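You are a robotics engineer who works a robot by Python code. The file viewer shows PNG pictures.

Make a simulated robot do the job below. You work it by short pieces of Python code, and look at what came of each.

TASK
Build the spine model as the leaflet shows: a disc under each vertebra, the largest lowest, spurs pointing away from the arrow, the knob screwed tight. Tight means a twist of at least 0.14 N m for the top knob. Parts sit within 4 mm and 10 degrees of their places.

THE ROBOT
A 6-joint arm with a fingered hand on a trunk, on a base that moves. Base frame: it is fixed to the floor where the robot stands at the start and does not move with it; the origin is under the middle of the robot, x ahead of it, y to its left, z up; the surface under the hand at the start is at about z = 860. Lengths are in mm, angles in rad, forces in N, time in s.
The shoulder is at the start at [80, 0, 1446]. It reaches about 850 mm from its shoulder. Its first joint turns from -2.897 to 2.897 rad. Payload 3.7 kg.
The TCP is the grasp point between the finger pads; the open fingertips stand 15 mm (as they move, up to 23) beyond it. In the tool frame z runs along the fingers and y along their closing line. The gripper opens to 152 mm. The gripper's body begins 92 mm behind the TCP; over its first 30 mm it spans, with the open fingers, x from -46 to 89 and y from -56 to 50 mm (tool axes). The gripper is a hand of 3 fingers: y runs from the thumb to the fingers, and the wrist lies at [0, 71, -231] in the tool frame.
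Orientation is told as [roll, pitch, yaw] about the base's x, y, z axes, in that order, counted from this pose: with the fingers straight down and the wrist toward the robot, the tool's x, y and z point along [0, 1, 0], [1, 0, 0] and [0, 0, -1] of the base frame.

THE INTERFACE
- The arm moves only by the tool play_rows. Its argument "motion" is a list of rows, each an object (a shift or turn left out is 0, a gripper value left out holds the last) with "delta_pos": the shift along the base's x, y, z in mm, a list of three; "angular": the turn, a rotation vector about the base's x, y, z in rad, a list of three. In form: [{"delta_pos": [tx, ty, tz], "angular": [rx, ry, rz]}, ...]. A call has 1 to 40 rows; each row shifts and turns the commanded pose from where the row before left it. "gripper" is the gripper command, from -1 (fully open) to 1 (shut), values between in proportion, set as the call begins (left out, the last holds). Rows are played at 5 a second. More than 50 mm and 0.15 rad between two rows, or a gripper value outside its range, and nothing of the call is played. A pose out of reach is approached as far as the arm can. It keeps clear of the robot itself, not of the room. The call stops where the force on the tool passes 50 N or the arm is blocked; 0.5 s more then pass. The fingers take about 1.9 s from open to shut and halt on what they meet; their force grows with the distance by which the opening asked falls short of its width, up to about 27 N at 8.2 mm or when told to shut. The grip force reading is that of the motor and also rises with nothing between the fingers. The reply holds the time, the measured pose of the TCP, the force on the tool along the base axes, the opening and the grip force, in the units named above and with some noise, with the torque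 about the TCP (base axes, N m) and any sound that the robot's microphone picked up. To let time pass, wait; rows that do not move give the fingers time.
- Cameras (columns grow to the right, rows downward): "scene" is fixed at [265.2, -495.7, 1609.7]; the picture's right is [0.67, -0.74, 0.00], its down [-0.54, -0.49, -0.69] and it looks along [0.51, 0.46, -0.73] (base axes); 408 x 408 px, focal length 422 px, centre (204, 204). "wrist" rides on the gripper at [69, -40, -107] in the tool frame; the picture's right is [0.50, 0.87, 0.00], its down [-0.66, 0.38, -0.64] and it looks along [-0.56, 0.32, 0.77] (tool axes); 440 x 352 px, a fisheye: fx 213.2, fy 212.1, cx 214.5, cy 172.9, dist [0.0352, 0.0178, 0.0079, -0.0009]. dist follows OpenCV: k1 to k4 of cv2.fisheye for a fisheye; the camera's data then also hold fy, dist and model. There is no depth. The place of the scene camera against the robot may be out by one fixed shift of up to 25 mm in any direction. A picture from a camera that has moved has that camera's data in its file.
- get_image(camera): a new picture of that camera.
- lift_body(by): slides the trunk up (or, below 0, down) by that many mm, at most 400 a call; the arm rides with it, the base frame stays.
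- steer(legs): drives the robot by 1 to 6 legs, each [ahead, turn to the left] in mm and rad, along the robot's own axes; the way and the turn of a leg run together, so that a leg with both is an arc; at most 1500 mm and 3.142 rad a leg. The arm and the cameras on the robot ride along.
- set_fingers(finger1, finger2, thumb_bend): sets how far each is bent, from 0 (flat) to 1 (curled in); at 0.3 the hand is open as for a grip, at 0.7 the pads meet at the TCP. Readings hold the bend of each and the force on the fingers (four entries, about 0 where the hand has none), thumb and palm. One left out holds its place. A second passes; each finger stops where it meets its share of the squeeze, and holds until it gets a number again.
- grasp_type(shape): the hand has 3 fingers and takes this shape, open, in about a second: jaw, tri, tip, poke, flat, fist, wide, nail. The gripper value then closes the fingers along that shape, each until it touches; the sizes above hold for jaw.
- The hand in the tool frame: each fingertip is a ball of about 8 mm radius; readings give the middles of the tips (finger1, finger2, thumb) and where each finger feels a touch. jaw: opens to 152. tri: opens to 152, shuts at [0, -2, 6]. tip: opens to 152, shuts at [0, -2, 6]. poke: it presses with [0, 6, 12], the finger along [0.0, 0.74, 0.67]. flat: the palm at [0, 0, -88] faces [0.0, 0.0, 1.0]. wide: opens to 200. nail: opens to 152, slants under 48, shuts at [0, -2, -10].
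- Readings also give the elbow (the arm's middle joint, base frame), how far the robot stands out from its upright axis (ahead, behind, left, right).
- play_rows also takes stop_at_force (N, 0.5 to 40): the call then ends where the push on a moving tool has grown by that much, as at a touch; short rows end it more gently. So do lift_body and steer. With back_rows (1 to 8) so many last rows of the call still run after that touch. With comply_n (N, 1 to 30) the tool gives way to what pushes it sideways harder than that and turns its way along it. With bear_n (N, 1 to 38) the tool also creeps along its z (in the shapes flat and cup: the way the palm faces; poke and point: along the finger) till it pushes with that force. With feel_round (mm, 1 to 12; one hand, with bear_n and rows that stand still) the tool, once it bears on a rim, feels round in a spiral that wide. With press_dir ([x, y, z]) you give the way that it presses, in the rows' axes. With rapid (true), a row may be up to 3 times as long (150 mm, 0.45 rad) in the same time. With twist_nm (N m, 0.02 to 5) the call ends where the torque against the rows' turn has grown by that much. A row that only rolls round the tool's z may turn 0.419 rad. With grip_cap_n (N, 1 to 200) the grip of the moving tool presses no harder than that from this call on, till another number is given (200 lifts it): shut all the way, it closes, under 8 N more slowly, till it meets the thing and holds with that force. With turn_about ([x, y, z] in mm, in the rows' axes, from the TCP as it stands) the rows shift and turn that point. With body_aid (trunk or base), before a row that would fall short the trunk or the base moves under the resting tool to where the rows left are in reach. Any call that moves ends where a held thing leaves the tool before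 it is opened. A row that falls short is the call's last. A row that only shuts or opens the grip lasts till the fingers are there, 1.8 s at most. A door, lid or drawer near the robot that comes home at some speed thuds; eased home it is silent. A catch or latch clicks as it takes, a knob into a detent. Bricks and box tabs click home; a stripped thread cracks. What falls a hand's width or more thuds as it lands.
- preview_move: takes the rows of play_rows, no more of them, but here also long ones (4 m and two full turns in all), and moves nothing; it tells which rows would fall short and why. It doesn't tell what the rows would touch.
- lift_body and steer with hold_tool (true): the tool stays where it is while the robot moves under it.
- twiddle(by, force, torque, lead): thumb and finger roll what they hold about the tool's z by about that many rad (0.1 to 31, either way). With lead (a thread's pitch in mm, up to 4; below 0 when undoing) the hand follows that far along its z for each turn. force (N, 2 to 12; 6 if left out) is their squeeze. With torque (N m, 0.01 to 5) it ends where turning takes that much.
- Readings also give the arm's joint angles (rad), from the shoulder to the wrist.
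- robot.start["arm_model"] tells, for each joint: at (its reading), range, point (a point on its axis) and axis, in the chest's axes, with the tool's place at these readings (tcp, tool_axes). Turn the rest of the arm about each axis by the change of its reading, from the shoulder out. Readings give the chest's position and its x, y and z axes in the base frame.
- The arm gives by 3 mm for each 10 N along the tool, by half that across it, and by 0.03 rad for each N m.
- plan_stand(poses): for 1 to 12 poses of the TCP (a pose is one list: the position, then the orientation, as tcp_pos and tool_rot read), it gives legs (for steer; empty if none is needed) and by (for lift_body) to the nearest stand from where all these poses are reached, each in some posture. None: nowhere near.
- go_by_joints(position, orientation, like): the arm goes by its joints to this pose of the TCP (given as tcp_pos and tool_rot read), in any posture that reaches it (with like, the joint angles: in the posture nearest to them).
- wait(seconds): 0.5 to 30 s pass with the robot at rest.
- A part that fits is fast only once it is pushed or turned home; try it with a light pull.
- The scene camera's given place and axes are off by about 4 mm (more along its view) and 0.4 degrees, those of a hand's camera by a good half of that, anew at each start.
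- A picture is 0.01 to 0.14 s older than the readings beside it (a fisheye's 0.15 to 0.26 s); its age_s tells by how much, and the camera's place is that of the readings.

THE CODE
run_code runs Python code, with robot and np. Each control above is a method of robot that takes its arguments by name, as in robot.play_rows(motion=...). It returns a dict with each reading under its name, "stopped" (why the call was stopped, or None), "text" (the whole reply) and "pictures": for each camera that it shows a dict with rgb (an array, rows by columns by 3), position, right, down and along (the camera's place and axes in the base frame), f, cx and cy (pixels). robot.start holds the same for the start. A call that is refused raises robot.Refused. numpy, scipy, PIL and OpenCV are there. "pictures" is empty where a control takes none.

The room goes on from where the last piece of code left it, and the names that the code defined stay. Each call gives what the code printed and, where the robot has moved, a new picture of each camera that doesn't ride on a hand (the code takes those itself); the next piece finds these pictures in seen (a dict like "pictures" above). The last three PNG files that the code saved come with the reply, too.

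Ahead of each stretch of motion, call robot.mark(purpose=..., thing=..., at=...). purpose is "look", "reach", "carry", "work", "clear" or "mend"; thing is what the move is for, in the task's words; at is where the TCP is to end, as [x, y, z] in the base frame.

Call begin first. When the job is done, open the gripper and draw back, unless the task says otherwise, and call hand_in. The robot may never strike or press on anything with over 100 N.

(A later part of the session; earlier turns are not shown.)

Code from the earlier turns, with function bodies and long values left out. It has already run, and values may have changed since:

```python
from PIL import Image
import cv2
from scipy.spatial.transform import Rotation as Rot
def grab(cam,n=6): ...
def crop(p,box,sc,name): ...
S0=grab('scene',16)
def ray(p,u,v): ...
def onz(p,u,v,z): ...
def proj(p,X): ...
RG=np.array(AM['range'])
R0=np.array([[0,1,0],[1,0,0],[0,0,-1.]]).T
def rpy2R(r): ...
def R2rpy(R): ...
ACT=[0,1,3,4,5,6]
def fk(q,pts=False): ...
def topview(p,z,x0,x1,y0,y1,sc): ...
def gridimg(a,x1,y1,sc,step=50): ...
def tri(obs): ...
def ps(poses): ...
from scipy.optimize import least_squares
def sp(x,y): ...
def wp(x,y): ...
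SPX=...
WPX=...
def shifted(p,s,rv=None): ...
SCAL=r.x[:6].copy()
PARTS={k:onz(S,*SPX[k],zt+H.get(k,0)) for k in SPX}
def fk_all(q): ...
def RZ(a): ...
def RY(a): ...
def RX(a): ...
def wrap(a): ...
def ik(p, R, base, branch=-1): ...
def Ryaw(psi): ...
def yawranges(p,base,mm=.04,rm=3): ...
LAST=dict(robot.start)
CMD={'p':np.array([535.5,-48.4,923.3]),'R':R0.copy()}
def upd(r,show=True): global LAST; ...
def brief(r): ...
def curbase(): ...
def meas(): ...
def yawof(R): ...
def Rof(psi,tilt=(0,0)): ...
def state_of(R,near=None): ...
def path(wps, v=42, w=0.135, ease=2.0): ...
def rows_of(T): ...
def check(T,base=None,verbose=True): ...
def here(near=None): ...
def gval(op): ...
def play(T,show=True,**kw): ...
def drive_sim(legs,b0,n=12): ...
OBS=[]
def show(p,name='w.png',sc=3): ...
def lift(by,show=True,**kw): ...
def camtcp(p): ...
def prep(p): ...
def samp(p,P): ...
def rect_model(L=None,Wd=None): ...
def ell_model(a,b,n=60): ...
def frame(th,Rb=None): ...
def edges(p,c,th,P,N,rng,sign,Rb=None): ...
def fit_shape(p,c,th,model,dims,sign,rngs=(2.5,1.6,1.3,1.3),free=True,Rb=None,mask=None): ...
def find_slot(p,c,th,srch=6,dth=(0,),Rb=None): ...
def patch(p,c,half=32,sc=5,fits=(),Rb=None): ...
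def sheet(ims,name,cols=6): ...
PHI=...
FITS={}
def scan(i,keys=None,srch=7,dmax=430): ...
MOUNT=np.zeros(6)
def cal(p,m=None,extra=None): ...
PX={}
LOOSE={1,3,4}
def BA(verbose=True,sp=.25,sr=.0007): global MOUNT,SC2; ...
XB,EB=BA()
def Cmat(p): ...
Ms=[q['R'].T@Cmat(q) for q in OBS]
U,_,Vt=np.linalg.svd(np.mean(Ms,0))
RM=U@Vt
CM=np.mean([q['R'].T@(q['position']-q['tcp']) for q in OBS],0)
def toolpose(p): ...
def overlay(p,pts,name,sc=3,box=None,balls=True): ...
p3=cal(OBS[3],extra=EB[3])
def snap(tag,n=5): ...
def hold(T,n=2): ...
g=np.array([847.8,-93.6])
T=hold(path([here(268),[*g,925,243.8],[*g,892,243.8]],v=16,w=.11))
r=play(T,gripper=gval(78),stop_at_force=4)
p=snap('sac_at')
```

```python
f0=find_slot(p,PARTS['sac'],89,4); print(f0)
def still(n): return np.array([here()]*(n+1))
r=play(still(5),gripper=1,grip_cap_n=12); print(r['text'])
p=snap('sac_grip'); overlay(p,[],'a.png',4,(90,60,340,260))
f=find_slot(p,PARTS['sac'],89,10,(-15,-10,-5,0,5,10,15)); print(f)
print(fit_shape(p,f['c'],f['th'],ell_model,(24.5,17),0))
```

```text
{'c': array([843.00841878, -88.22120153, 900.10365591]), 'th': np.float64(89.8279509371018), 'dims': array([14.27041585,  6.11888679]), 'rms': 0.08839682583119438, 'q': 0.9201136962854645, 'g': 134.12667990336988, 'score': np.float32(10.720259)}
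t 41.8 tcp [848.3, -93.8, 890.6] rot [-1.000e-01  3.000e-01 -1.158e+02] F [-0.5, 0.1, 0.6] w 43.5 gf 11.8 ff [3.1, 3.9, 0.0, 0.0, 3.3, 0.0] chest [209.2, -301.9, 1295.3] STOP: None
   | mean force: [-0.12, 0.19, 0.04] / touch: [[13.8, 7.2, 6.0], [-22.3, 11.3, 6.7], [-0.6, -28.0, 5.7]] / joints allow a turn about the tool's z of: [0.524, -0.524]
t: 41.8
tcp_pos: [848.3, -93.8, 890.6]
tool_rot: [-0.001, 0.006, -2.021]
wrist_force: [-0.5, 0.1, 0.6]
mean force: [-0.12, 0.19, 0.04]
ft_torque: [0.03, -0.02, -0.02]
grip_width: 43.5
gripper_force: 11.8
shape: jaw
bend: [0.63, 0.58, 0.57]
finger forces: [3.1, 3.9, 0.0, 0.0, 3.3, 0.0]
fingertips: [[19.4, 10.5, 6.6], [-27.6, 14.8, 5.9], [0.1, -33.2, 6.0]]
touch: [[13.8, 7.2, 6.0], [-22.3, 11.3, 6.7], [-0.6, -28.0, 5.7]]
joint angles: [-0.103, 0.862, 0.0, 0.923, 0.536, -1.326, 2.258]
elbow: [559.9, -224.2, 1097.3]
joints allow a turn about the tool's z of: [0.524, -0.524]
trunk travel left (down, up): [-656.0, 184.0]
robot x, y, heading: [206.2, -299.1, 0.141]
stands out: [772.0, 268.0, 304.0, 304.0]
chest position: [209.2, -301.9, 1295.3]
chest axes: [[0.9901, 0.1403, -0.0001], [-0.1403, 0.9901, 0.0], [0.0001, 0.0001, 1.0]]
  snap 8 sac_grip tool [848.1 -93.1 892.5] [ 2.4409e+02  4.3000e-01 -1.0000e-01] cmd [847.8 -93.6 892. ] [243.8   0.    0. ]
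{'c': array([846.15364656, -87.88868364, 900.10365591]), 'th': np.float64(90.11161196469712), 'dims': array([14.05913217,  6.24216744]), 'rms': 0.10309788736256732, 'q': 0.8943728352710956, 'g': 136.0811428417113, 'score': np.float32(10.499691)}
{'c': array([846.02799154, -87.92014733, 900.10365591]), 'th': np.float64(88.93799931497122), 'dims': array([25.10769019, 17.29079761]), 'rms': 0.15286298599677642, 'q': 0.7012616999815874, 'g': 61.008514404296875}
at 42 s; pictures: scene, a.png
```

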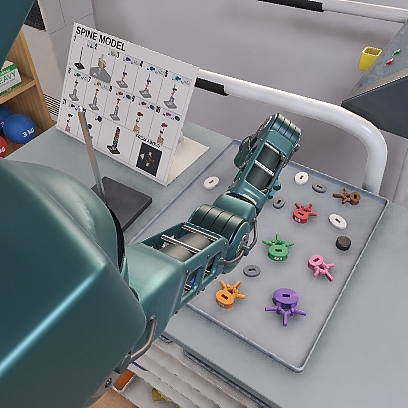

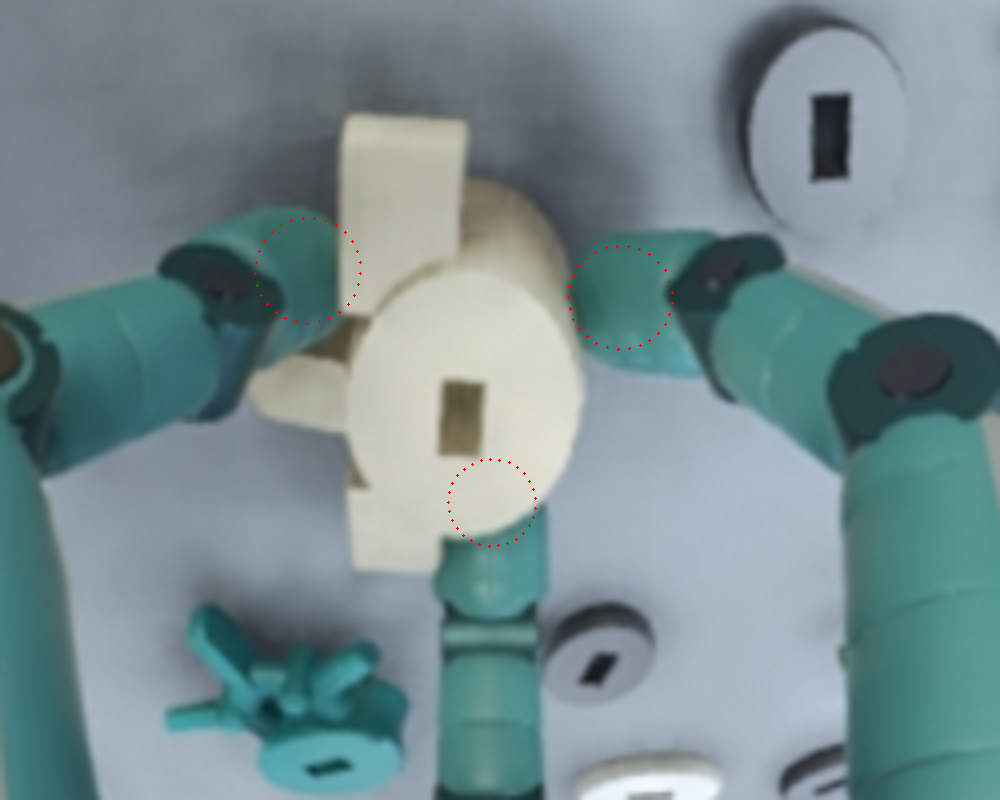

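```python
def addview(i,keys=None,dmax=400,srch=5):
    p=cal(OBS[i]); ims=[]
    for k in keys or [k for k in PHI if k in LEFT]:
        u,v=proj(p,PARTS[k]); d=np.linalg.norm(PARTS[k]-p['position'])
        if not(6<u<433 and 6<v<285) or d>dmax or (p['position'][2]-PARTS[k][2])/d<.42: continue
        f=find_slot(p,PARTS[k],PHI[k],srch,(-5,0,5))
        if f and f['q']>.7 and f['score']>6.5 and abs(f['dims'][0]-14)<1.1 and abs(f['dims'][1]-5.8)<.9:
            PX[(i,k)]=proj(p,f['c']); FITS[(i,k)]=f
            print('   ',i,k,(f['c']-PARTS[k]).round(1),round(f['th'],1),f['dims'].round(1),round(f['q'],2),round(d))
LEFT=set(PHI)
PHI.update(sac=89,purple=-145.5,blue=83.5,teal=33,green=35.5,red=5,orange=4.5,pink=-110,brown=115,w1=-26.5,w2=9.5,w3=88.6,w5=-14,g1=79,g2=44.6,g3=102,g4=7.5)
addview(7); XB,EB=BA(); PARTS.update(XB); LEFT.discard('sac')
S2=shifted(grab('scene',12),SC2[:3],SC2[3:]); crop(S2,(60,95,170,255),8,'a.png')
Image.fromarray(gridimg(topview(S2,874,500,740,30,280,4),740,280,4,20)).save('b.png')
```

```text
7 sac [-0.6  1.2  0. ] 89.8 [14.3  6.1] 0.92 129
    7 teal [-1.9  2.1  0. ] 31.3 [13.8  5.7] 0.76 239
    7 red [-0.4 -0.1  0. ] 3.3 [13.9  6.1] 0.97 172
    7 pink [-0.9 -0.3  0. ] -110.1 [13.9  5.4] 0.82 278
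    7 w2 [-1.2  1.1  0. ] 10.8 [14.4  6.1] 0.84 280
    7 g1 [-0.9  1.1  0. ] 80.5 [13.1  5.8] 0.91 216
    7 g2 [-1.   0.9  0. ] 45.0 [13.8  6. ] 0.77 296
cost 28.958145557577502 120 mount [1.02 3.16 2.43] [-0.0014  0.0043 -0.0048] sd [0.52 1.32 1.55] [0.0014 0.0017 0.0015]
scene [-1.91018e+01  1.09356e+01  6.69610e+00  1.90000e-03  5.20000e-03
  2.50000e-03] [875.66923848 875.62616313]
0 [ 0.11 -0.05 -0.17] [0.0001 0.0001 0.0005]
1 [-1.5   2.6  -1.28] [0.0013 0.0014 0.0185]
2 [-0.08  0.08  0.  ] [ 0.0001  0.0002 -0.0001]
3 [-1.61 -0.15 -0.34] [-0.001   0.0067 -0.0002]
4 [-0.28  0.13 -1.67] [-0.0014  0.0005 -0.001 ]
5 [0.01 0.3  1.1 ] [-0.0002  0.0002 -0.0009]
7 [-0.01 -0.45 -0.21] [-0.0002 -0.0002  0.0005]
blue [ 598. -142.  888.] [0.4 0.4 2. ]
brown [1019.4 -273.4  882.3] [1.  1.1 2.2]
g1 [ 752.2 -126.1  875.6] [0.4 0.4 2. ]
g2 [ 687.7 -215.4  875.6] [0.4 0.4 2. ]
g3 [ 888.3 -142.   875.6] [0.6 0.7 2. ]
g4 [ 998.2 -187.7  875.6] [0.7 0.7 2. ]
green [ 759.3 -231.3  886.6] [0.5 0.4 2. ]
knob [ 876.2 -321.   885.3] [7.2 2.1 8. ]
orange [ 595.7 -217.9  885. ] [0.4 0.5 2. ]
pink [ 794.  -303.8  883.7] [0.6 0.8 2. ]
purple [ 676.8 -306.9  888.7] [0.5 0.8 2.1]
red [ 882.4 -207.1  884.9] [0.5 0.7 2. ]
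sac [843.9 -88.8 900.5] [0.5 0.5 2. ]
teal [715.8 -58.2 887.7] [0.7 0.4 2. ]
w1 [596.4 -24.8 875.7] [0.4 0.4 2. ]
w2 [ 682.8 -154.3  875.7] [0.4 0.3 2. ]
w3 [831.7  26.2 875.7] [0.5 0.6 2. ]
w4 [ 997.8 -135.2  875.7] [1.6 1.3 2. ]
w5 [ 929.3 -278.8  875.7] [0.6 0.8 2. ]
yellow [945.2 -43.9 884.2] [1.7 0.8 2.1]
at 42 s; pictures: a.png, b.png
```

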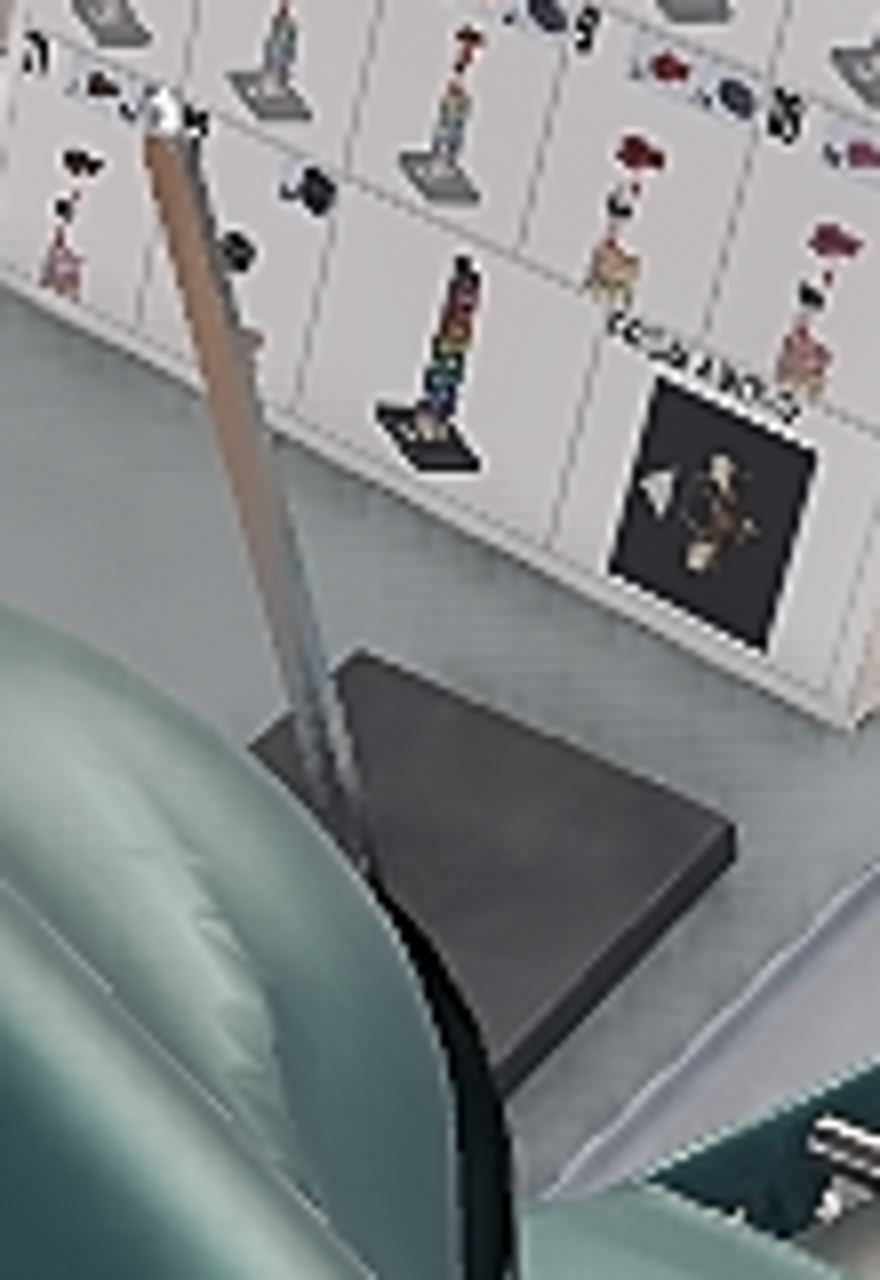

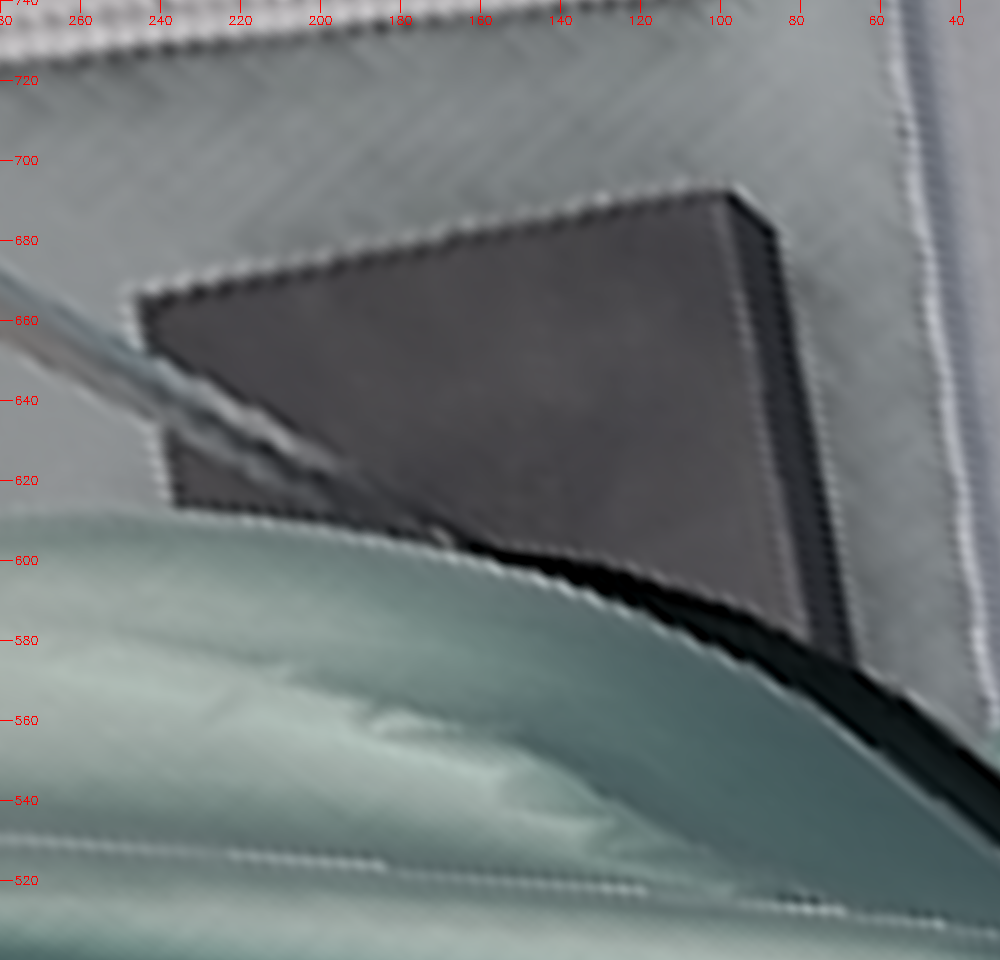

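```python
for z in (1150,1160,1170): print(onz(S2,79.8,106.3,z).round(0))
ROD=np.array([596,157,1163.]); TH=10.4
def fkw(q,base):
    p,R,P,A=fk_all(q); B=RZ(base[2]); c=np.array([base[0],base[1],base[3]])
    return c+B@p,B@R,c+P@B.T
HANDPTS=np.array([[0,0,0],[0,0,30],[45,0,15],[-45,0,15],[0,45,15],[0,-45,15],[60,35,-35],[-60,35,-35],[0,-70,-35],[89,-50,-110],[0,-56,-100],[-46,30,-100],[46,30,-100]])
def sweep(q0,q1,base,n=24):
    out=[]
    for s in np.linspace(0,1,n):
        p,R,P=fkw(q0+(q1-q0)*s,base); H=p+HANDPTS@R.T
        dz=np.clip(H[:,2]-ROD[2],0,None); dr=np.hypot(np.linalg.norm(H[:,:2]-ROD[:2],axis=1),dz)
        out.append([*p,H[:,2].min(),dr.min(),np.degrees(np.arccos(-R[2,2]))])
    return np.array(out)
b=(*curbase()[:3],1478)
q0=ik([848,-93,1075],Rof(244),b); print(q0[:3])
for tgt in ([670,90,1215],[690,70,1210]):
    q1=ik(tgt,Rof(165.5),b); print(q1[:3]); print(sweep(q0[0],q1[0],b,13).round(0))
for z in (1230,1215,1190,1090): print(z,ik([596,157,z],Rof(165.5),b)[:3])
```

```text
[ 603.  167. 1150.]
[ 596.  153. 1160.]
[ 588.  139. 1170.]
(array([-0.10744761,  0.86419419,  0.        ,  0.92471009,  0.5299886 ,
       -1.32880767,  2.26651042]), np.float64(0.6783223273547618), np.float64(35.073934073503096))
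(array([-0.76345712,  0.90482894,  0.        ,  1.40701678, -0.67242693,
       -1.90347903, -2.34501652]), np.float64(0.10365096750525349), np.float64(99.33365053491531))
[[ 848.  -93. 1075. 1045.  313.    0.]
 [ 878.  -94. 1089. 1061.  318.   18.]
 [ 906.  -79. 1116. 1083.  297.   34.]
 [ 925.  -48. 1148. 1112.  280.   48.]
 [ 930.   -5. 1178. 1136.  250.   58.]
 [ 919.   43. 1202. 1156.  203.   64.]
 [ 893.   88. 1217. 1169.  167.   65.]
 [ 857.  124. 1221. 1177.  149.   61.]
 [ 815.  145. 1218. 1179.  153.   54.]
 [ 772.  151. 1211. 1178.  117.   43.]
 [ 732.  141. 1206. 1174.   96.   30.]
 [ 698.  120. 1206. 1177.   72.   15.]
 [ 670.   90. 1215. 1185.   73.    0.]]
(array([-0.70772798,  0.88915912,  0.        ,  1.42048777, -0.64515853,
       -1.87654561, -2.37787141]), np.float64(0.13058438928401261), np.float64(101.55888735635472))
[[ 848.  -93. 1075. 1045.  313.    0.]
 [ 879.  -96. 1089. 1061.  320.   18.]
 [ 908.  -83. 1115. 1083.  302.   34.]
 [ 928.  -55. 1147. 1112.  286.   48.]
 [ 935.  -14. 1178. 1136.  258.   58.]
 [ 925.   32. 1202. 1155.  212.   64.]
 [ 901.   75. 1216. 1167.  178.   66.]
 [ 867.  110. 1220. 1176.  164.   62.]
 [ 827.  130. 1216. 1178.  170.   54.]
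 [ 786.  135. 1209. 1175.  130.   43.]
 [ 748.  124. 1202. 1170.  114.   30.]
 [ 716.  101. 1202. 1173.   91.   15.]
 [ 690.   70. 1210. 1180.   96.    0.]]
1230 (array([-0.95493742,  0.97620521,  0.        ,  1.30750119, -0.75090117,
       -1.97574644, -2.20932282]), np.float64(0.03138356118895902), np.float64(83.59102313412802))
1215 (array([-0.95493742,  0.94955296,  0.        ,  1.3027814 , -0.74205787,
       -1.95271563, -2.18625752]), np.float64(0.054414373285928574), np.float64(82.87526331116464))
1190 (array([-0.95493742,  0.90801295,  0.        ,  1.28854737, -0.72792376,
       -1.91133453, -2.14627881]), np.float64(0.09579546942522099), np.float64(80.7338206509354))
1090 (array([-0.95493742,  0.78458934,  0.        ,  1.14570051, -0.68553804,
       -1.70828861, -1.96860826]), np.float64(0.2988413913144792), np.float64(60.69418484887319))
at 42 s; pictures: none, as the robot has not moved
```

```python
BL=onz(S2,56.3,127.6,861); BR=onz(S2,165.8,185.5,861); e=(BR-BL)/np.linalg.norm(BR-BL); print(BL.round(0),BR.round(0))
for (u,v),B in (((74,21.8),BL),((198.8,68),BR)):
    d=ray(S2,u,v); t=((B-S2['position'])@e)/(d@e); print((S2['position']+t*d).round(0))
print([onz(S2,198.8,68,z).round(0) for z in (1100,1130,1160,1190)])
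q=cal(OBS[3],extra=EB[3]); print(onz(q,*wp(258,215),861))
for z in (1100,1130,1160): print(z,proj(q,onz(S2,198.8,68,z))*3)
```

```text
[710. 531. 861.] [755. 112. 861.]
[ 858.  547. 1123.]
[ 902.  128. 1122.]
[array([ 932.,  155., 1100.]), array([ 892.,  118., 1130.]), array([ 852.,   81., 1160.]), array([ 812.,   44., 1190.])]
[744.59520801 114.31778212 861.        ]
1100 [-276.3659601  -347.92783392]
1130 [-344.27074974 -117.6430707 ]
1160 [-372.31787651  223.65905332]
at 42 s; pictures: none, as the robot has not moved
```

```python
def joints_to(p,psi,tilt=(0,0),show=True):
    R=Rof(psi,tilt); q,m,rm,_,_=ik(p,R,curbase())
    r=upd(robot.go_by_joints(position=[float(x) for x in p],orientation=[float(x) for x in R2rpy(R)],like=[float(x) for x in q]),show)
    if r['stopped'] is None: CMD['p']=np.array(p,float); CMD['R']=R
    else: CMD['p'],CMD['R']=meas()
    return r
def inhand(p,c_t,th_t,ell=None,srch=5,dth=(-8,-4,0,4,8),mask=None):
    # c_t: slot centre in the tool frame; th_t: spur direction minus tool yaw
    t,R=toolpose(p); Rb=R@R0.T
    f=find_slot(p,t+R@c_t,th_t,srch,dth,Rb=Rb); e=fit_shape(p,f['c'],f['th'],ell_model,ell,0,Rb=Rb,mask=mask,rngs=(2.,1.4,1.2,1.2)) if ell else None
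    for nme,g in (('slot',f),('ell',e)):
        if g: g['ct']=R.T@(g['c']-t); print('  ',nme,g['ct'].round(2),'th %.1f'%g['th'],g['dims'].round(2),'q %.2f'%g['q'])
    return f,e,Rb
p=cal(OBS[8]); t,R=toolpose(p); ct=R.T@(np.array([846.4,-87.8,900.8])-t)
f,e,Rb=inhand(p,ct,89.5-244.1,(24.7,17.1)); ct=f['ct']
print(sweep(ik([848,-93,1074],Rof(244),b)[0],ik([690,55,1220],Rof(165.5),b)[0],b,9).round(0))
robot.mark(purpose='carry',thing='sacrum',at=[596,157,1100])
r=lift(182); p=snap('sac_up'); f,e,Rb=inhand(p,ct,f['th'],(24.7,17.1))
if np.linalg.norm(f['ct']-ct)<1.5 and r['gripper_force']>8:
    r=joints_to([690,55,1220],165.5); print(r['joint angles']); r=upd(robot.wait(seconds=.5)); p=snap('sac_pre'); show(p); f,e,Rb=inhand(p,ct,f['th'],(24.7,17.1))
```

```text
slot [-3.23 -4.28 -8.24] th -153.9 [13.95  6.19] q 0.89
   ell [-3.32 -4.19 -8.24] th -154.7 [24.9  17.15] q 0.71
[[ 848.  -93. 1074. 1044.  313.    0.]
 [ 895.  -93. 1102. 1072.  312.   27.]
 [ 930.  -57. 1151. 1116.  289.   49.]
 [ 933.    5. 1197. 1152.  236.   63.]
 [ 902.   70. 1224. 1174.  183.   66.]
 [ 848.  114. 1227. 1186.  173.   59.]
 [ 787.  124. 1217. 1183.  138.   43.]
 [ 732.  100. 1210. 1181.  112.   23.]
 [ 690.   55. 1220. 1190.  112.    0.]]
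t 44.5 tcp [848.8, -94.5, 1072.1] rot [-1.000e-01  2.000e-01 -1.158e+02] F [0.2, 0.2, -1.2] w 41.9 gf 11.4 ff [8.6, 9.6, 0.0, 0.1, 9.8, 0.0] chest [210.0, -301.0, 1478.1] STOP: None
   | touch: [[14.3, 6.6, 4.6], [-21.0, 11.1, 5.9], [0.1, -27.6, 6.0]]
  snap 9 sac_up tool [ 847.7  -94.  1072.2] [2.4414e+02 2.4000e-01 7.0000e-02] cmd [ 847.8  -93.6 1074. ] [243.8   0.    0. ]
   slot [-3.67 -4.82 -8.24] th -155.6 [13.87  6.11] q 0.84
   ell [-3.2  -4.73 -8.24] th -155.2 [25.16 17.26] q 0.62
Traceback (most recent call last):
  File "code27", line 21, in <module>
    r=joints_to([690,55,1220],165.5); print(r['joint angles']); r=upd(robot.wait(seconds=.5)); p=snap('sac_pre'); show(p); f,e,Rb=inhand(p,ct,f['th'],(24.7,17.1))
  File "code27", line 4, in joints_to
    r=upd(robot.go_by_joints(position=[float(x) for x in p],orientation=[float(x) for x in R2rpy(R)],like=[float(x) for x in q]),show)
          ~~~~~~~~~~~~~~~~~~^^^^^^^^^^^^^^^^^^^^^^^^^^^^^^^^^^^^^^^^^^^^^^^^^^^^^^^^^^^^^^^^^^^^^^^^^^^^^^^^^^^^^^^^^^^^^^^^^^^^
Refused: it found no way there; nothing moved
at 45 s; pictures: scene
```

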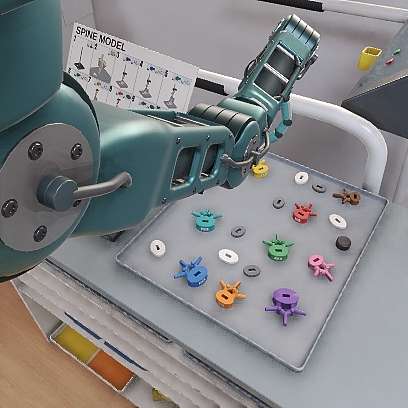

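```python
def lean(T,A,base=None,c=None,wd=None):
    # lean the fingers away from the shoulder by A deg where the yaw passes the far side
    base=base or curbase(); sh=np.array(base[:2])+80*np.array([np.cos(base[2]),np.sin(base[2])]); T=T.copy()
    s=(T[:,3]-T[0,3])/(T[-1,3]-T[0,3]); a=A*np.sin(np.pi*np.clip(s,0,1))**2 if c is None else A*np.interp(s,c,wd)
    d=T[:,:2]-sh; d/=np.linalg.norm(d,axis=1)[:,None]
    T[:,4]+=a*d[:,1]; T[:,5]+=-a*d[:,0]; return T
def maxrow(T):
    rows=rows_of(T); return max(np.linalg.norm(r['delta_pos']) for r in rows),max(np.linalg.norm(r['angular']) for r in rows)
def clearance(T,base=None):
    base=base or curbase(); m=1e9; ml=1e9
    for t in T:
        R=Rof(t[3],t[4:6]); H=t[:3]+HANDPTS@R.T; o=ik(t[:3],R,base)
        dz=np.clip(H[:,2]-ROD[2],0,None); m=min(m,np.hypot(np.linalg.norm(H[:,:2]-ROD[:2],axis=1),dz).min())
        arm=np.vstack([o[3]+(o[4]-o[3])*s for s in np.linspace(0,1,6)]+[o[4]+(t[:3]+R@[0,10,-120]-o[4])*s for s in np.linspace(0,1,4)])
        dz=np.clip(arm[:,2]-ROD[2],0,None); ml=min(ml,np.hypot(np.linalg.norm(arm[:,:2]-ROD[:2],axis=1),dz).min())
    return round(m),round(ml)
for A in (10,15,20,25,30):
    T=lean(path([here(244),[795,-75,1078,330],[745,-25,1105,420],[690,55,1215,525.5]],w=.143,ease=1.5),A)
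    print(A,end=' '); check(T); print('   ',maxrow(T),clearance(T))
```

```text
10 rows 36 joint margin -0.320 reach margin 15.6 max step 0.16 q end [-0.69  0.87  0.    1.49 -0.65 -1.91 -2.42] elbow end [ 480.  -81. 1284.] min elbow z 1281
    (np.float64(14.033271889099273), np.float64(0.14267179860310097)) (110, 205)
15 rows 36 joint margin -0.337 reach margin 24.5 max step 0.16 q end [-0.69  0.87  0.    1.49 -0.65 -1.91 -2.42] elbow end [ 480.  -81. 1284.] min elbow z 1280
    (np.float64(14.033271889099273), np.float64(0.14372359909258078)) (110, 205)
20 rows 36 joint margin -0.331 reach margin 29.0 max step 0.16 q end [-0.69  0.87  0.    1.49 -0.65 -1.91 -2.42] elbow end [ 480.  -81. 1284.] min elbow z 1261
    (np.float64(14.033271889099273), np.float64(0.1451834137784286)) (110, 204)
25 rows 36 joint margin -0.309 reach margin 31.3 max step 0.16 q end [-0.69  0.87  0.    1.49 -0.65 -1.91 -2.42] elbow end [ 480.  -81. 1284.] min elbow z 1243
    (np.float64(14.033271889099273), np.float64(0.14703918425020968)) (110, 204)
30 rows 36 joint margin -0.275 reach margin 32.6 max step 0.16 q end [-0.69  0.87  0.    1.49 -0.65 -1.91 -2.42] elbow end [ 480.  -81. 1284.] min elbow z 1227
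    (np.float64(14.033271889099273), np.float64(0.14927626197753296)) (110, 204)
at 45 s; pictures: none, as the robot has not moved
```

```python
from scipy.optimize import minimize
LEAF=np.array([[902,128,1122],[858,547,1123],[755,112,861.]])
def jpath(s0,s1,base=None,zmin=None,w=.146,v=45,ease=1.5,verbose=True):
    base=base or curbase()
    q0=ik(s0[:3],Rof(s0[3],s0[4:6]),base)[0]; q1=ik(s1[:3],Rof(s1[3],s1[4:6]),base)[0]
    zmin=min(s0[2],s1[2])-15 if zmin is None else zmin
    idx=[0,1,3,4,5]
    def Q(x,s):
        q=q0+np.outer(s,q1-q0); q[:,idx]+=np.outer(np.sin(np.pi*s),x[:5])+np.outer(np.sin(2*np.pi*s),x[5:]); return q
    s=np.linspace(0,1,19)
    def res(x):
        q=Q(x,s); F=[fkw(a,base) for a in q]; P=np.array([f[0] for f in F]); tilt=np.array([np.arccos(np.clip(-f[1][2,2],-1,1)) for f in F])
        lim=np.maximum(RG[ACT,0]+.07-q[:,ACT],0)+np.maximum(q[:,ACT]-RG[ACT,1]+.07,0); el=np.maximum(.5-q[:,3],0)
        cl=[]
        for f in F:
            H=f[0]+HANDPTS@f[1].T; dz=np.clip(H[:,2]-ROD[2],0,None); d=np.hypot(np.linalg.norm(H[:,:2]-ROD[:2],axis=1),dz).min()
            dl=np.hypot(np.clip(110-H[:,1],0,None),np.clip(H[:,2]-np.minimum(1125,861+(H[:,0]-715)*1.78),0,None)).min()
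            cl+=[max(0,85-d),max(0,60-dl)]
        return np.r_[tilt*1.0,np.diff(P,axis=0).ravel()/45,lim[1:-1].ravel()*60,el[1:-1]*20,np.array(cl[2:-2])/8,np.maximum(zmin-P[:,2],0)/5,x*.1]
    x=least_squares(res,np.zeros(10),max_nfev=40).x
    ss=np.linspace(0,1,300); F=[fkw(a,base) for a in Q(x,ss)]
    d=[max(np.linalg.norm(b[0]-a[0])/v,Rot.from_matrix(b[1]@a[1].T).magnitude()/w) for a,b in zip(F[:-1],F[1:])]; L=np.r_[0,np.cumsum(d)]
    N=int(np.ceil(L[-1]+ease)); k=np.arange(N)+.5; sp_=np.minimum(1,np.minimum(k,N-k)/ease); u=np.r_[0,np.cumsum(sp_)]; u=u/u[-1]*L[-1]
    T=[]; near=s0[3]
    for a in Q(x,np.interp(u,L,ss)):
        p,R,_=fkw(a,base); st=state_of(R,near); near=st[0]; T.append(np.r_[p,st])
    T=np.array(T); T[0]=s0; T[-1]=np.r_[s1[:3],s1[3]+360*round((T[-1,3]-s1[3])/360),s1[4:6]]
    if verbose: check(T,base); print('   max row',np.round(maxrow(T),3),'rod clearance',clearance(T,base),'max tilt %.0f'%np.linalg.norm(T[:,4:6],axis=1).max())
    return T
T=jpath(here(244),np.array([690,55,1212,165.5,0,0])); print(T[::3].round(0))
print(robot.preview_move(motion=rows_of(T))['text'])
```

```text
rows 36 joint margin 0.069 reach margin 5.0 max step 0.17 q end [-0.69  0.86  0.    1.49 -0.64 -1.9  -2.42] elbow end [ 480.  -82. 1283.] min elbow z 1281
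   max row [16.247  0.143] rod clearance (105, 202) max tilt 20
[[ 8.480e+02 -9.400e+01  1.074e+03  2.440e+02  0.000e+00  0.000e+00]
 [ 8.390e+02 -8.700e+01  1.073e+03  2.630e+02 -2.000e+00 -2.000e+00]
 [ 8.320e+02 -7.100e+01  1.075e+03  2.870e+02 -1.000e+00 -7.000e+00]
 [ 8.270e+02 -5.000e+01  1.077e+03  3.110e+02  2.000e+00 -1.100e+01]
 [ 8.200e+02 -2.900e+01  1.076e+03  3.360e+02  6.000e+00 -1.500e+01]
 [ 8.120e+02 -1.200e+01  1.074e+03  3.600e+02  9.000e+00 -1.700e+01]
 [ 8.050e+02  1.000e+00  1.075e+03  3.850e+02  1.000e+01 -1.700e+01]
 [ 7.970e+02  1.200e+01  1.083e+03  4.100e+02  9.000e+00 -1.600e+01]
 [ 7.890e+02  2.400e+01  1.098e+03  4.340e+02  7.000e+00 -1.400e+01]
 [ 7.760e+02  3.900e+01  1.123e+03  4.580e+02  4.000e+00 -1.000e+01]
 [ 7.500e+02  5.500e+01  1.154e+03  4.820e+02  2.000e+00 -5.000e+00]
 [ 7.150e+02  6.100e+01  1.187e+03  5.060e+02  1.000e+00 -0.000e+00]
 [ 6.900e+02  5.500e+01  1.212e+03  5.260e+02  0.000e+00  0.000e+00]]
every row is in reach
fingertips at the last pose, as now bent (base frame): [[677.0, 40.0, 1206.0], [683.0, 84.0, 1205.0], [721.0, 48.0, 1205.0]]
at 45 s; pictures: scene
```

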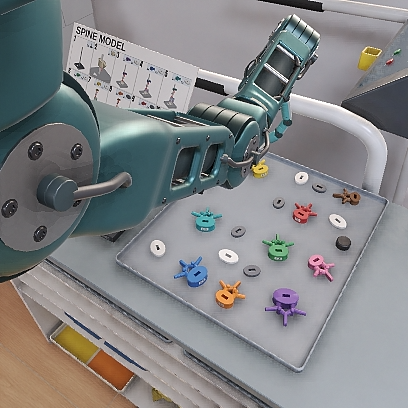

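```python
r=play(hold(T)); print(r['joint angles']); p=snap('sac_pre'); show(p); f,e,Rb=inhand(p,ct,-155,(24.7,17.1))
```

```text
t 52.6 tcp [691.8, 55.9, 1210.5] rot [0.000e+00 1.000e-01 1.658e+02] F [0.6, 0.4, -0.2] w 41.8 gf 11.7 ff [9.1, 10.1, 0.1, 0.0, 11.8, 0.0] chest [209.7, -300.9, 1478.2] STOP: None
   | mean force: [-0.15, 0.15, -0.52] / touch: [[13.9, 7.6, 5.0], [-22.1, 10.3, 6.5], [0.3, -27.1, 4.1]] / joints allow a turn about the tool's z of: [0.349, -0.698]
[-0.686, 0.862, 0.0, 1.489, -0.641, -1.895, -2.419]
  snap 10 sac_pre tool [ 689.    55.2 1211.4] [ 1.658e+02  1.000e-02 -1.800e-01] cmd [ 690.   55. 1212.] [165.5   0.    0. ]
   slot [-3.63 -4.47 -8.24] th -155.2 [13.91  6.08] q 0.95
   ell [-3.51 -4.45 -8.24] th -153.8 [24.89 17.27] q 0.64
at 53 s; pictures: scene, w.png
```

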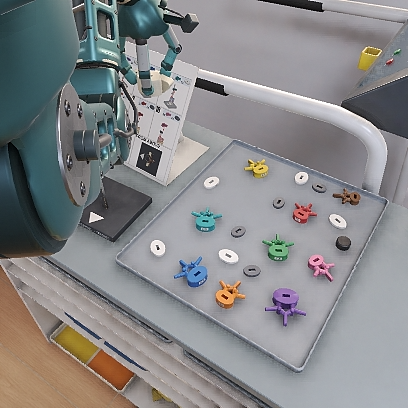

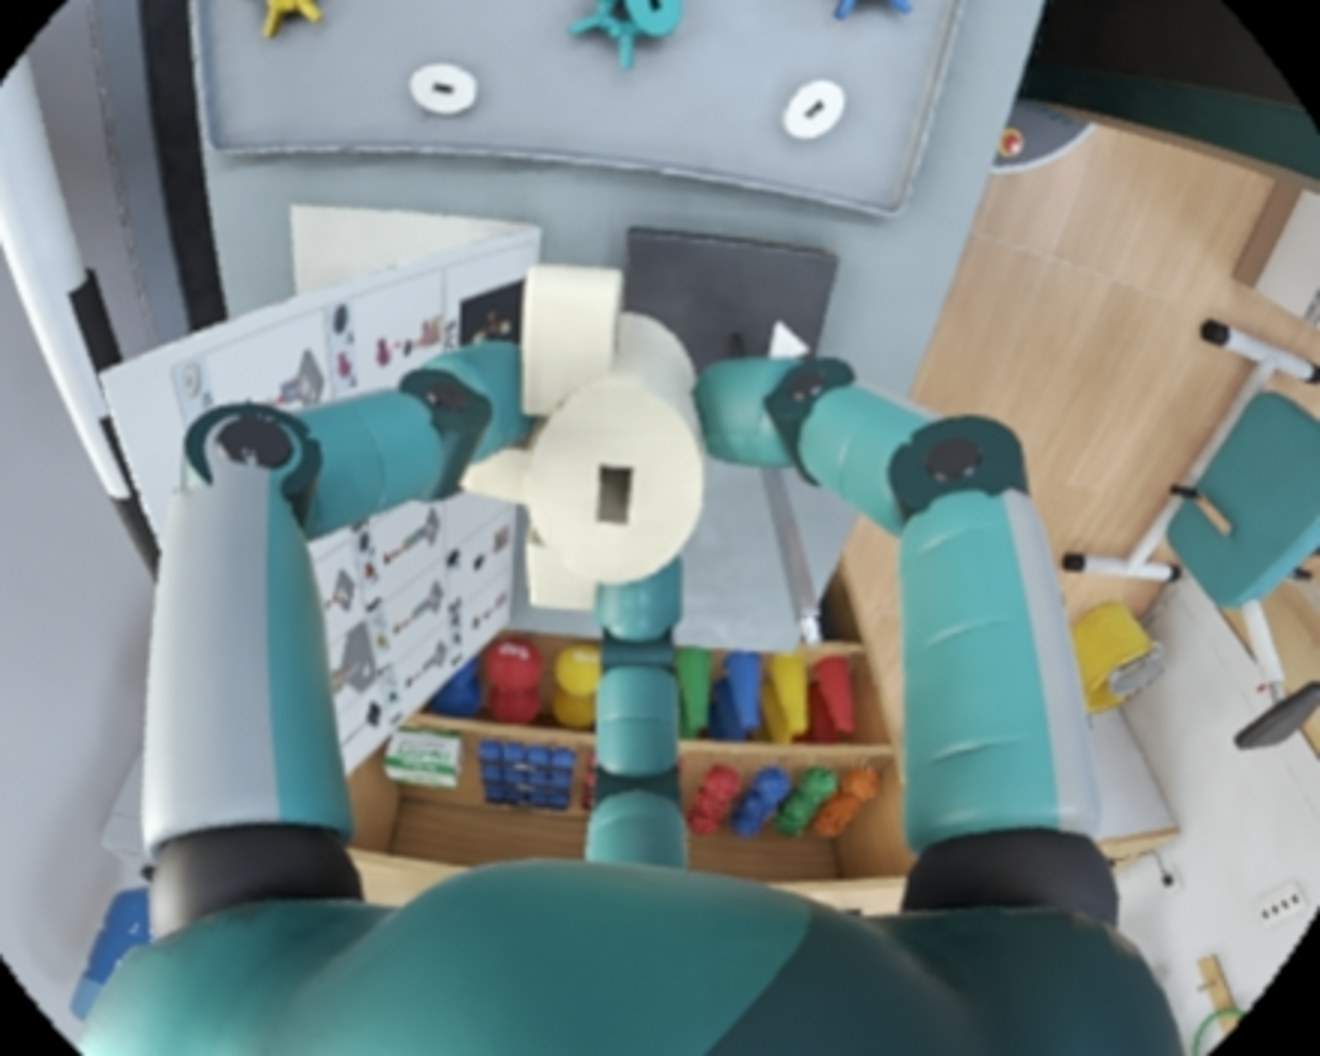

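```python
crop(p,(240,145,300,225),14,'a.png')
print(tri([(p,815/3-.5,636/3-.5),(S2,79.8,106.3)]))
S3=shifted(grab('scene',12),SC2[:3],SC2[3:])
Image.fromarray(gridimg(topview(S3,875,500,740,30,280,4),740,280,4,20)).save('b.png')
addview(10,dmax=480)
```

```text
(array([ 592.7952867 ,  147.17150064, 1163.12056595]), [array([0.01, 0.66]), array([0.29, 0.32])])
at 53 s; pictures: a.png, b.png
```

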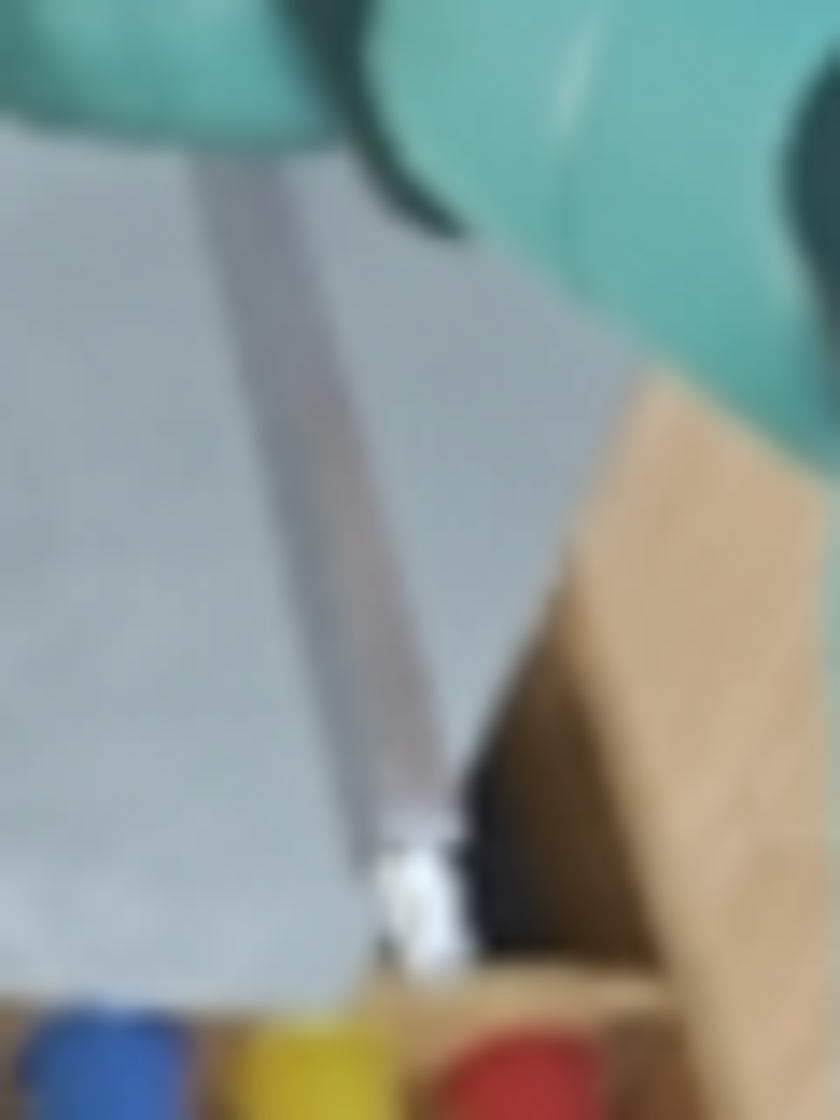

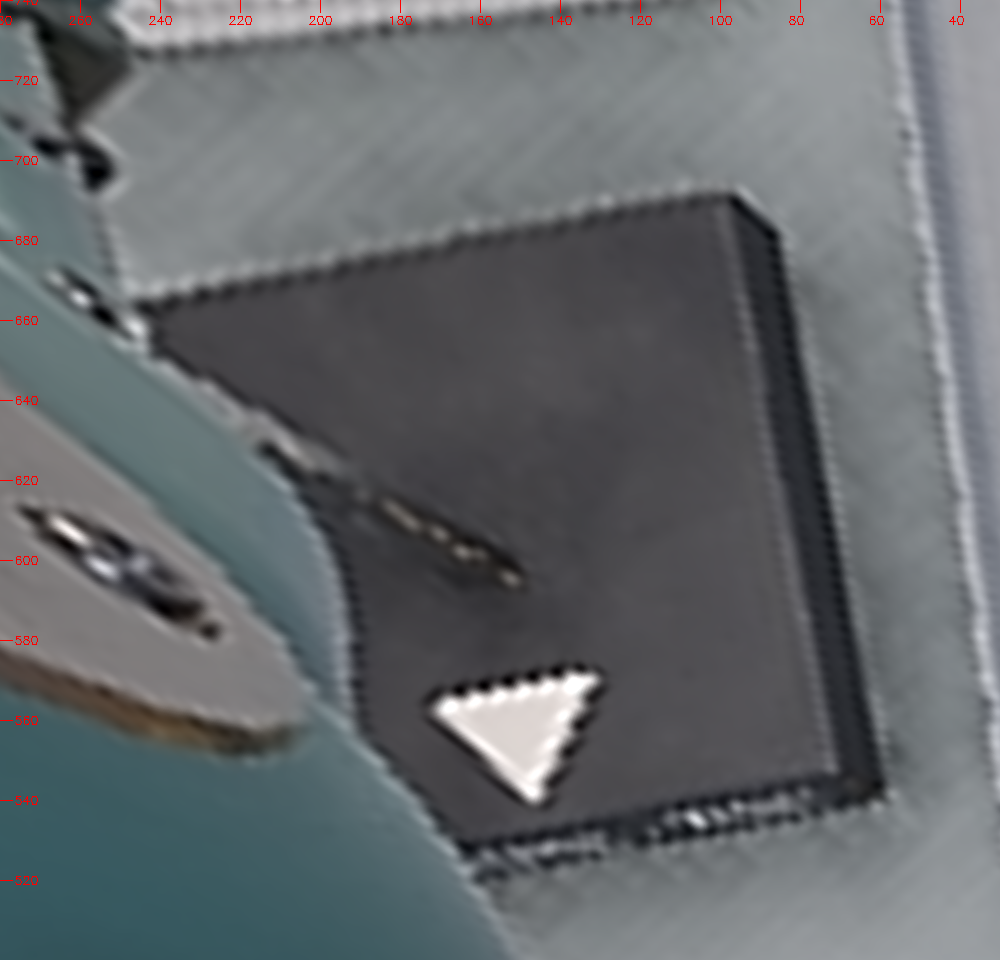

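```python
def cam_at(pos,R,like):
    raw=dict(position=np.array(pos)+R@CM); C=R@RM; raw.update(right=C[:,0],down=C[:,1],along=C[:,2])
    q={k:v for k,v in like.items() if k!='up'}; q['raw']=raw; return cal(q)
ROD=np.array([593.5,151,1162.])
for pos in ([630,125,1205],[622,135,1203],[625,145,1200],[640,110,1205],[615,140,1200]):
    q=cam_at(pos,Rof(165.5),p); print(pos,(proj(q,ROD)*3).round(0),(proj(q,ROD-[0,0,14])*3).round(0),(proj(q,ROD-[0,0,40])*3).round(0))
```

```text
[630, 125, 1205] [737. 479.] [732. 452.] [723. 410.]
[622, 135, 1203] [724. 450.] [719. 423.] [712. 383.]
[625, 145, 1200] [748. 429.] [742. 403.] [731. 363.]
[640, 110, 1205] [750. 523.] [744. 496.] [735. 451.]
[615, 140, 1200] [708. 435.] [703. 409.] [697. 369.]
at 53 s; pictures: none, as the robot has not moved
```

```python
pos=[608,175,1207]; q=cam_at(pos,Rof(165.5),p); print((proj(q,ROD)*3).round(0),(proj(q,ROD-[0,0,14])*3).round(0))
T=hold(path([here(165.5),[*pos,165.5]],v=36),3); check(T)
robot.mark(purpose='carry',thing='sacrum',at=pos)
r=play(T); p=snap('rod1',8); show(p); crop(p,(205,60,265,130),14,'a.png'); f,e,Rb=inhand(p,ct,-155,(24.7,17.1))
```

```text
[724. 302.] [718. 284.]
rows 10 joint margin 0.100 reach margin 62.0 max step 0.08 q end [-0.95  1.    0.    1.16 -0.72 -1.88 -2.12] elbow end [ 430.  -18. 1323.] min elbow z 1283
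t 55.1 tcp [609.0, 175.3, 1205.8] rot [0.000e+00 1.000e-01 1.658e+02] F [0.0, -0.1, -0.4] w 41.9 gf 11.8 ff [8.9, 9.7, 0.1, 0.0, 12.0, 0.0] chest [209.7, -300.8, 1478.2] STOP: None
   | mean force: [0.09, -0.17, -0.6] / touch: [[13.2, 7.5, 4.8], [-21.6, 11.1, 5.1], [0.6, -26.9, 4.4]] / joints allow a turn about the tool's z of: [0.349, -1.047]
  snap 11 rod1 tool [ 607.1  176.2 1206.6] [165.86   0.    -0.25] cmd [ 608.  175. 1207.] [165.5   0.    0. ]
   slot [-3.71 -4.48 -8.24] th -155.4 [13.97  6.06] q 0.92
   ell [-3.54 -4.49 -8.24] th -154.0 [25.01 17.2 ] q 0.67
at 55 s; pictures: scene, w.png, a.png
```

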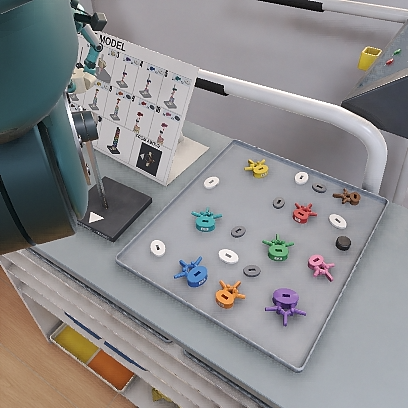

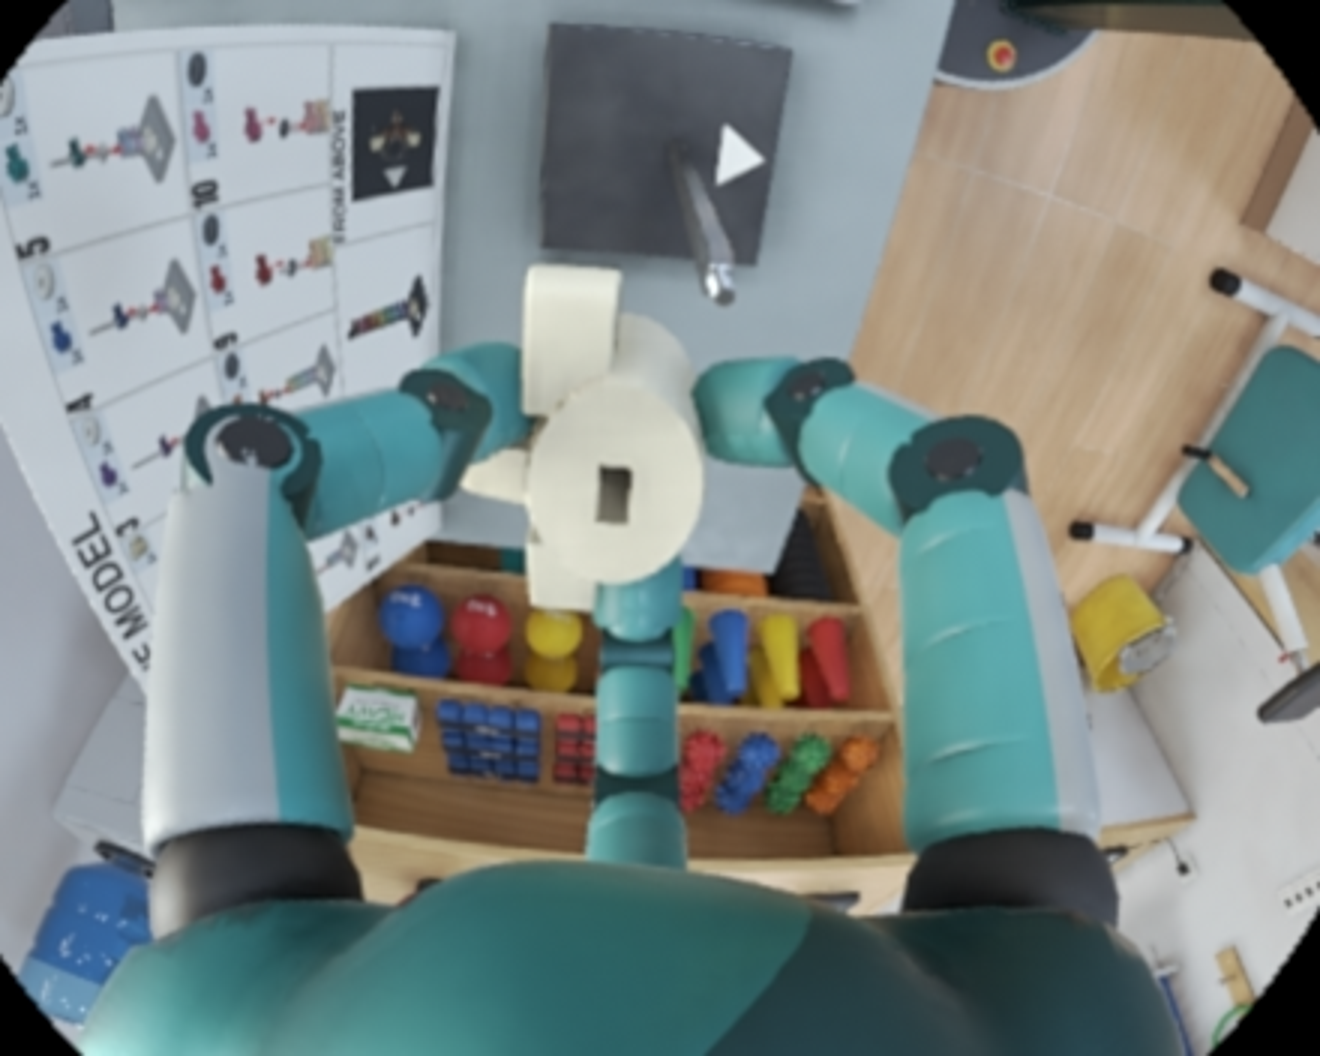

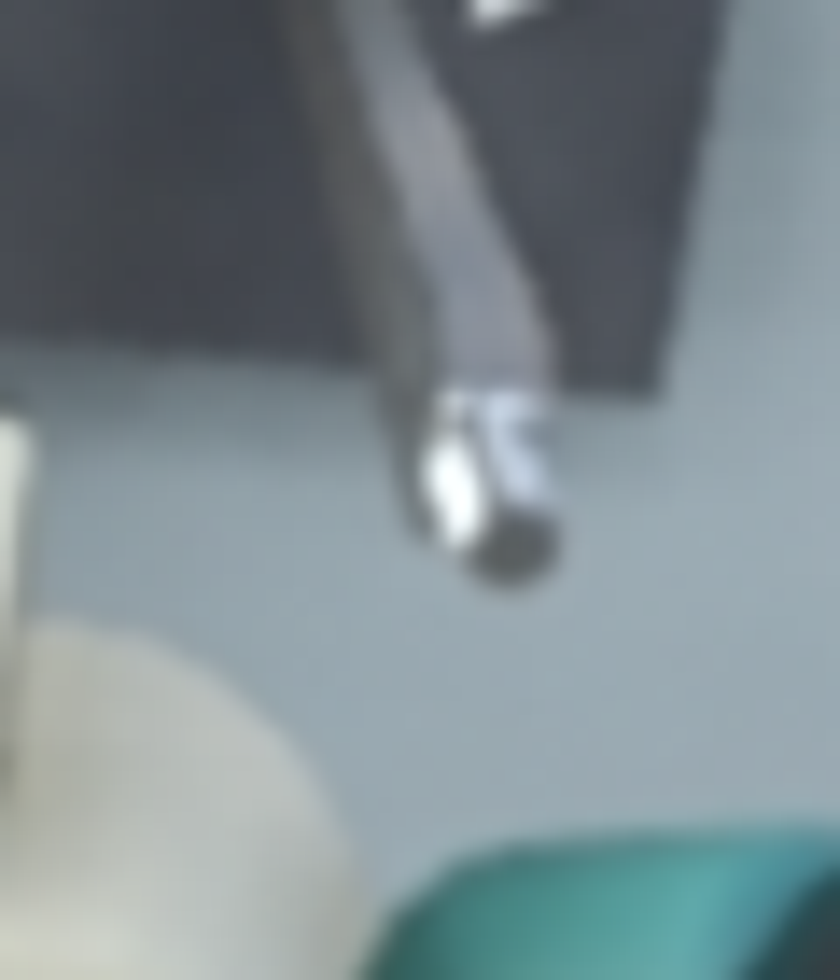

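```python
pa=cal(OBS[10]); pb=cal(OBS[11])
for vv in (965,985,1000):
    print(vv,tri([(pa,240+440/14-.5,145+vv/14-.5),(pb,205+512/14-.5,60+550/14-.5)]))
print('near edge of bar top',tri([(pa,240+418/14-.5,145+812/14-.5),(pb,205+497/14-.5,60+393/14-.5)]))
print('foot',onz(pb,677/3-.5,146/3-.5,875),onz(pa,737/3-.5,337/3-.5,875))
def rodpts(top,hs=12,bw=13,bt=5,th=None,tw=8,tl=12):
    M=frame(TH if th is None else th); P=[]
    for a in np.linspace(0,2*np.pi,16,endpoint=False): P.append(top+[2.5*np.cos(a),2.5*np.sin(a),0])
    for sx in (-1,1):
        for sy in (-1,1):
            for d in list(np.arange(hs,hs+tl,3.))+list(np.arange(hs+tl,288,12.)):
                w=tw+(bw-tw)*min(1,(d-hs)/tl); P.append(top+M@[sx*bt/2,sy*w/2]-[0,0,d])
    return P
X=tri([(pa,240+440/14-.5,145+985/14-.5),(pb,205+512/14-.5,60+550/14-.5)])[0]
overlay(pa,rodpts(X),'a.png',12,(235,105,300,225),False); overlay(pb,rodpts(X),'b.png',16,(210,35,265,110),False)
Image.fromarray(gridimg(topview(pb,875,500,720,50,270,5),720,270,5,20)).save('c.png')
```

```text
965 (array([ 593.21140224,  149.538422  , 1163.57247987]), [array([-0.89,  0.21]), array([ 1.41, -0.4 ])])
985 (array([ 594.01136569,  148.7311184 , 1166.47767348]), [array([-0.75,  0.17]), array([ 1.19, -0.33])])
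1000 (array([ 594.60086886,  148.13508862, 1168.61915176]), [array([-0.64,  0.14]), array([ 1.03, -0.29])])
near edge of bar top (array([ 594.40211377,  145.27633187, 1149.9564531 ]), [array([-0.61,  0.14]), array([ 0.93, -0.26])])
foot [594.39495323 147.7252373  875.        ] [590.36696078 148.39160683 875.        ]
at 55 s; pictures: a.png, b.png, c.png
```

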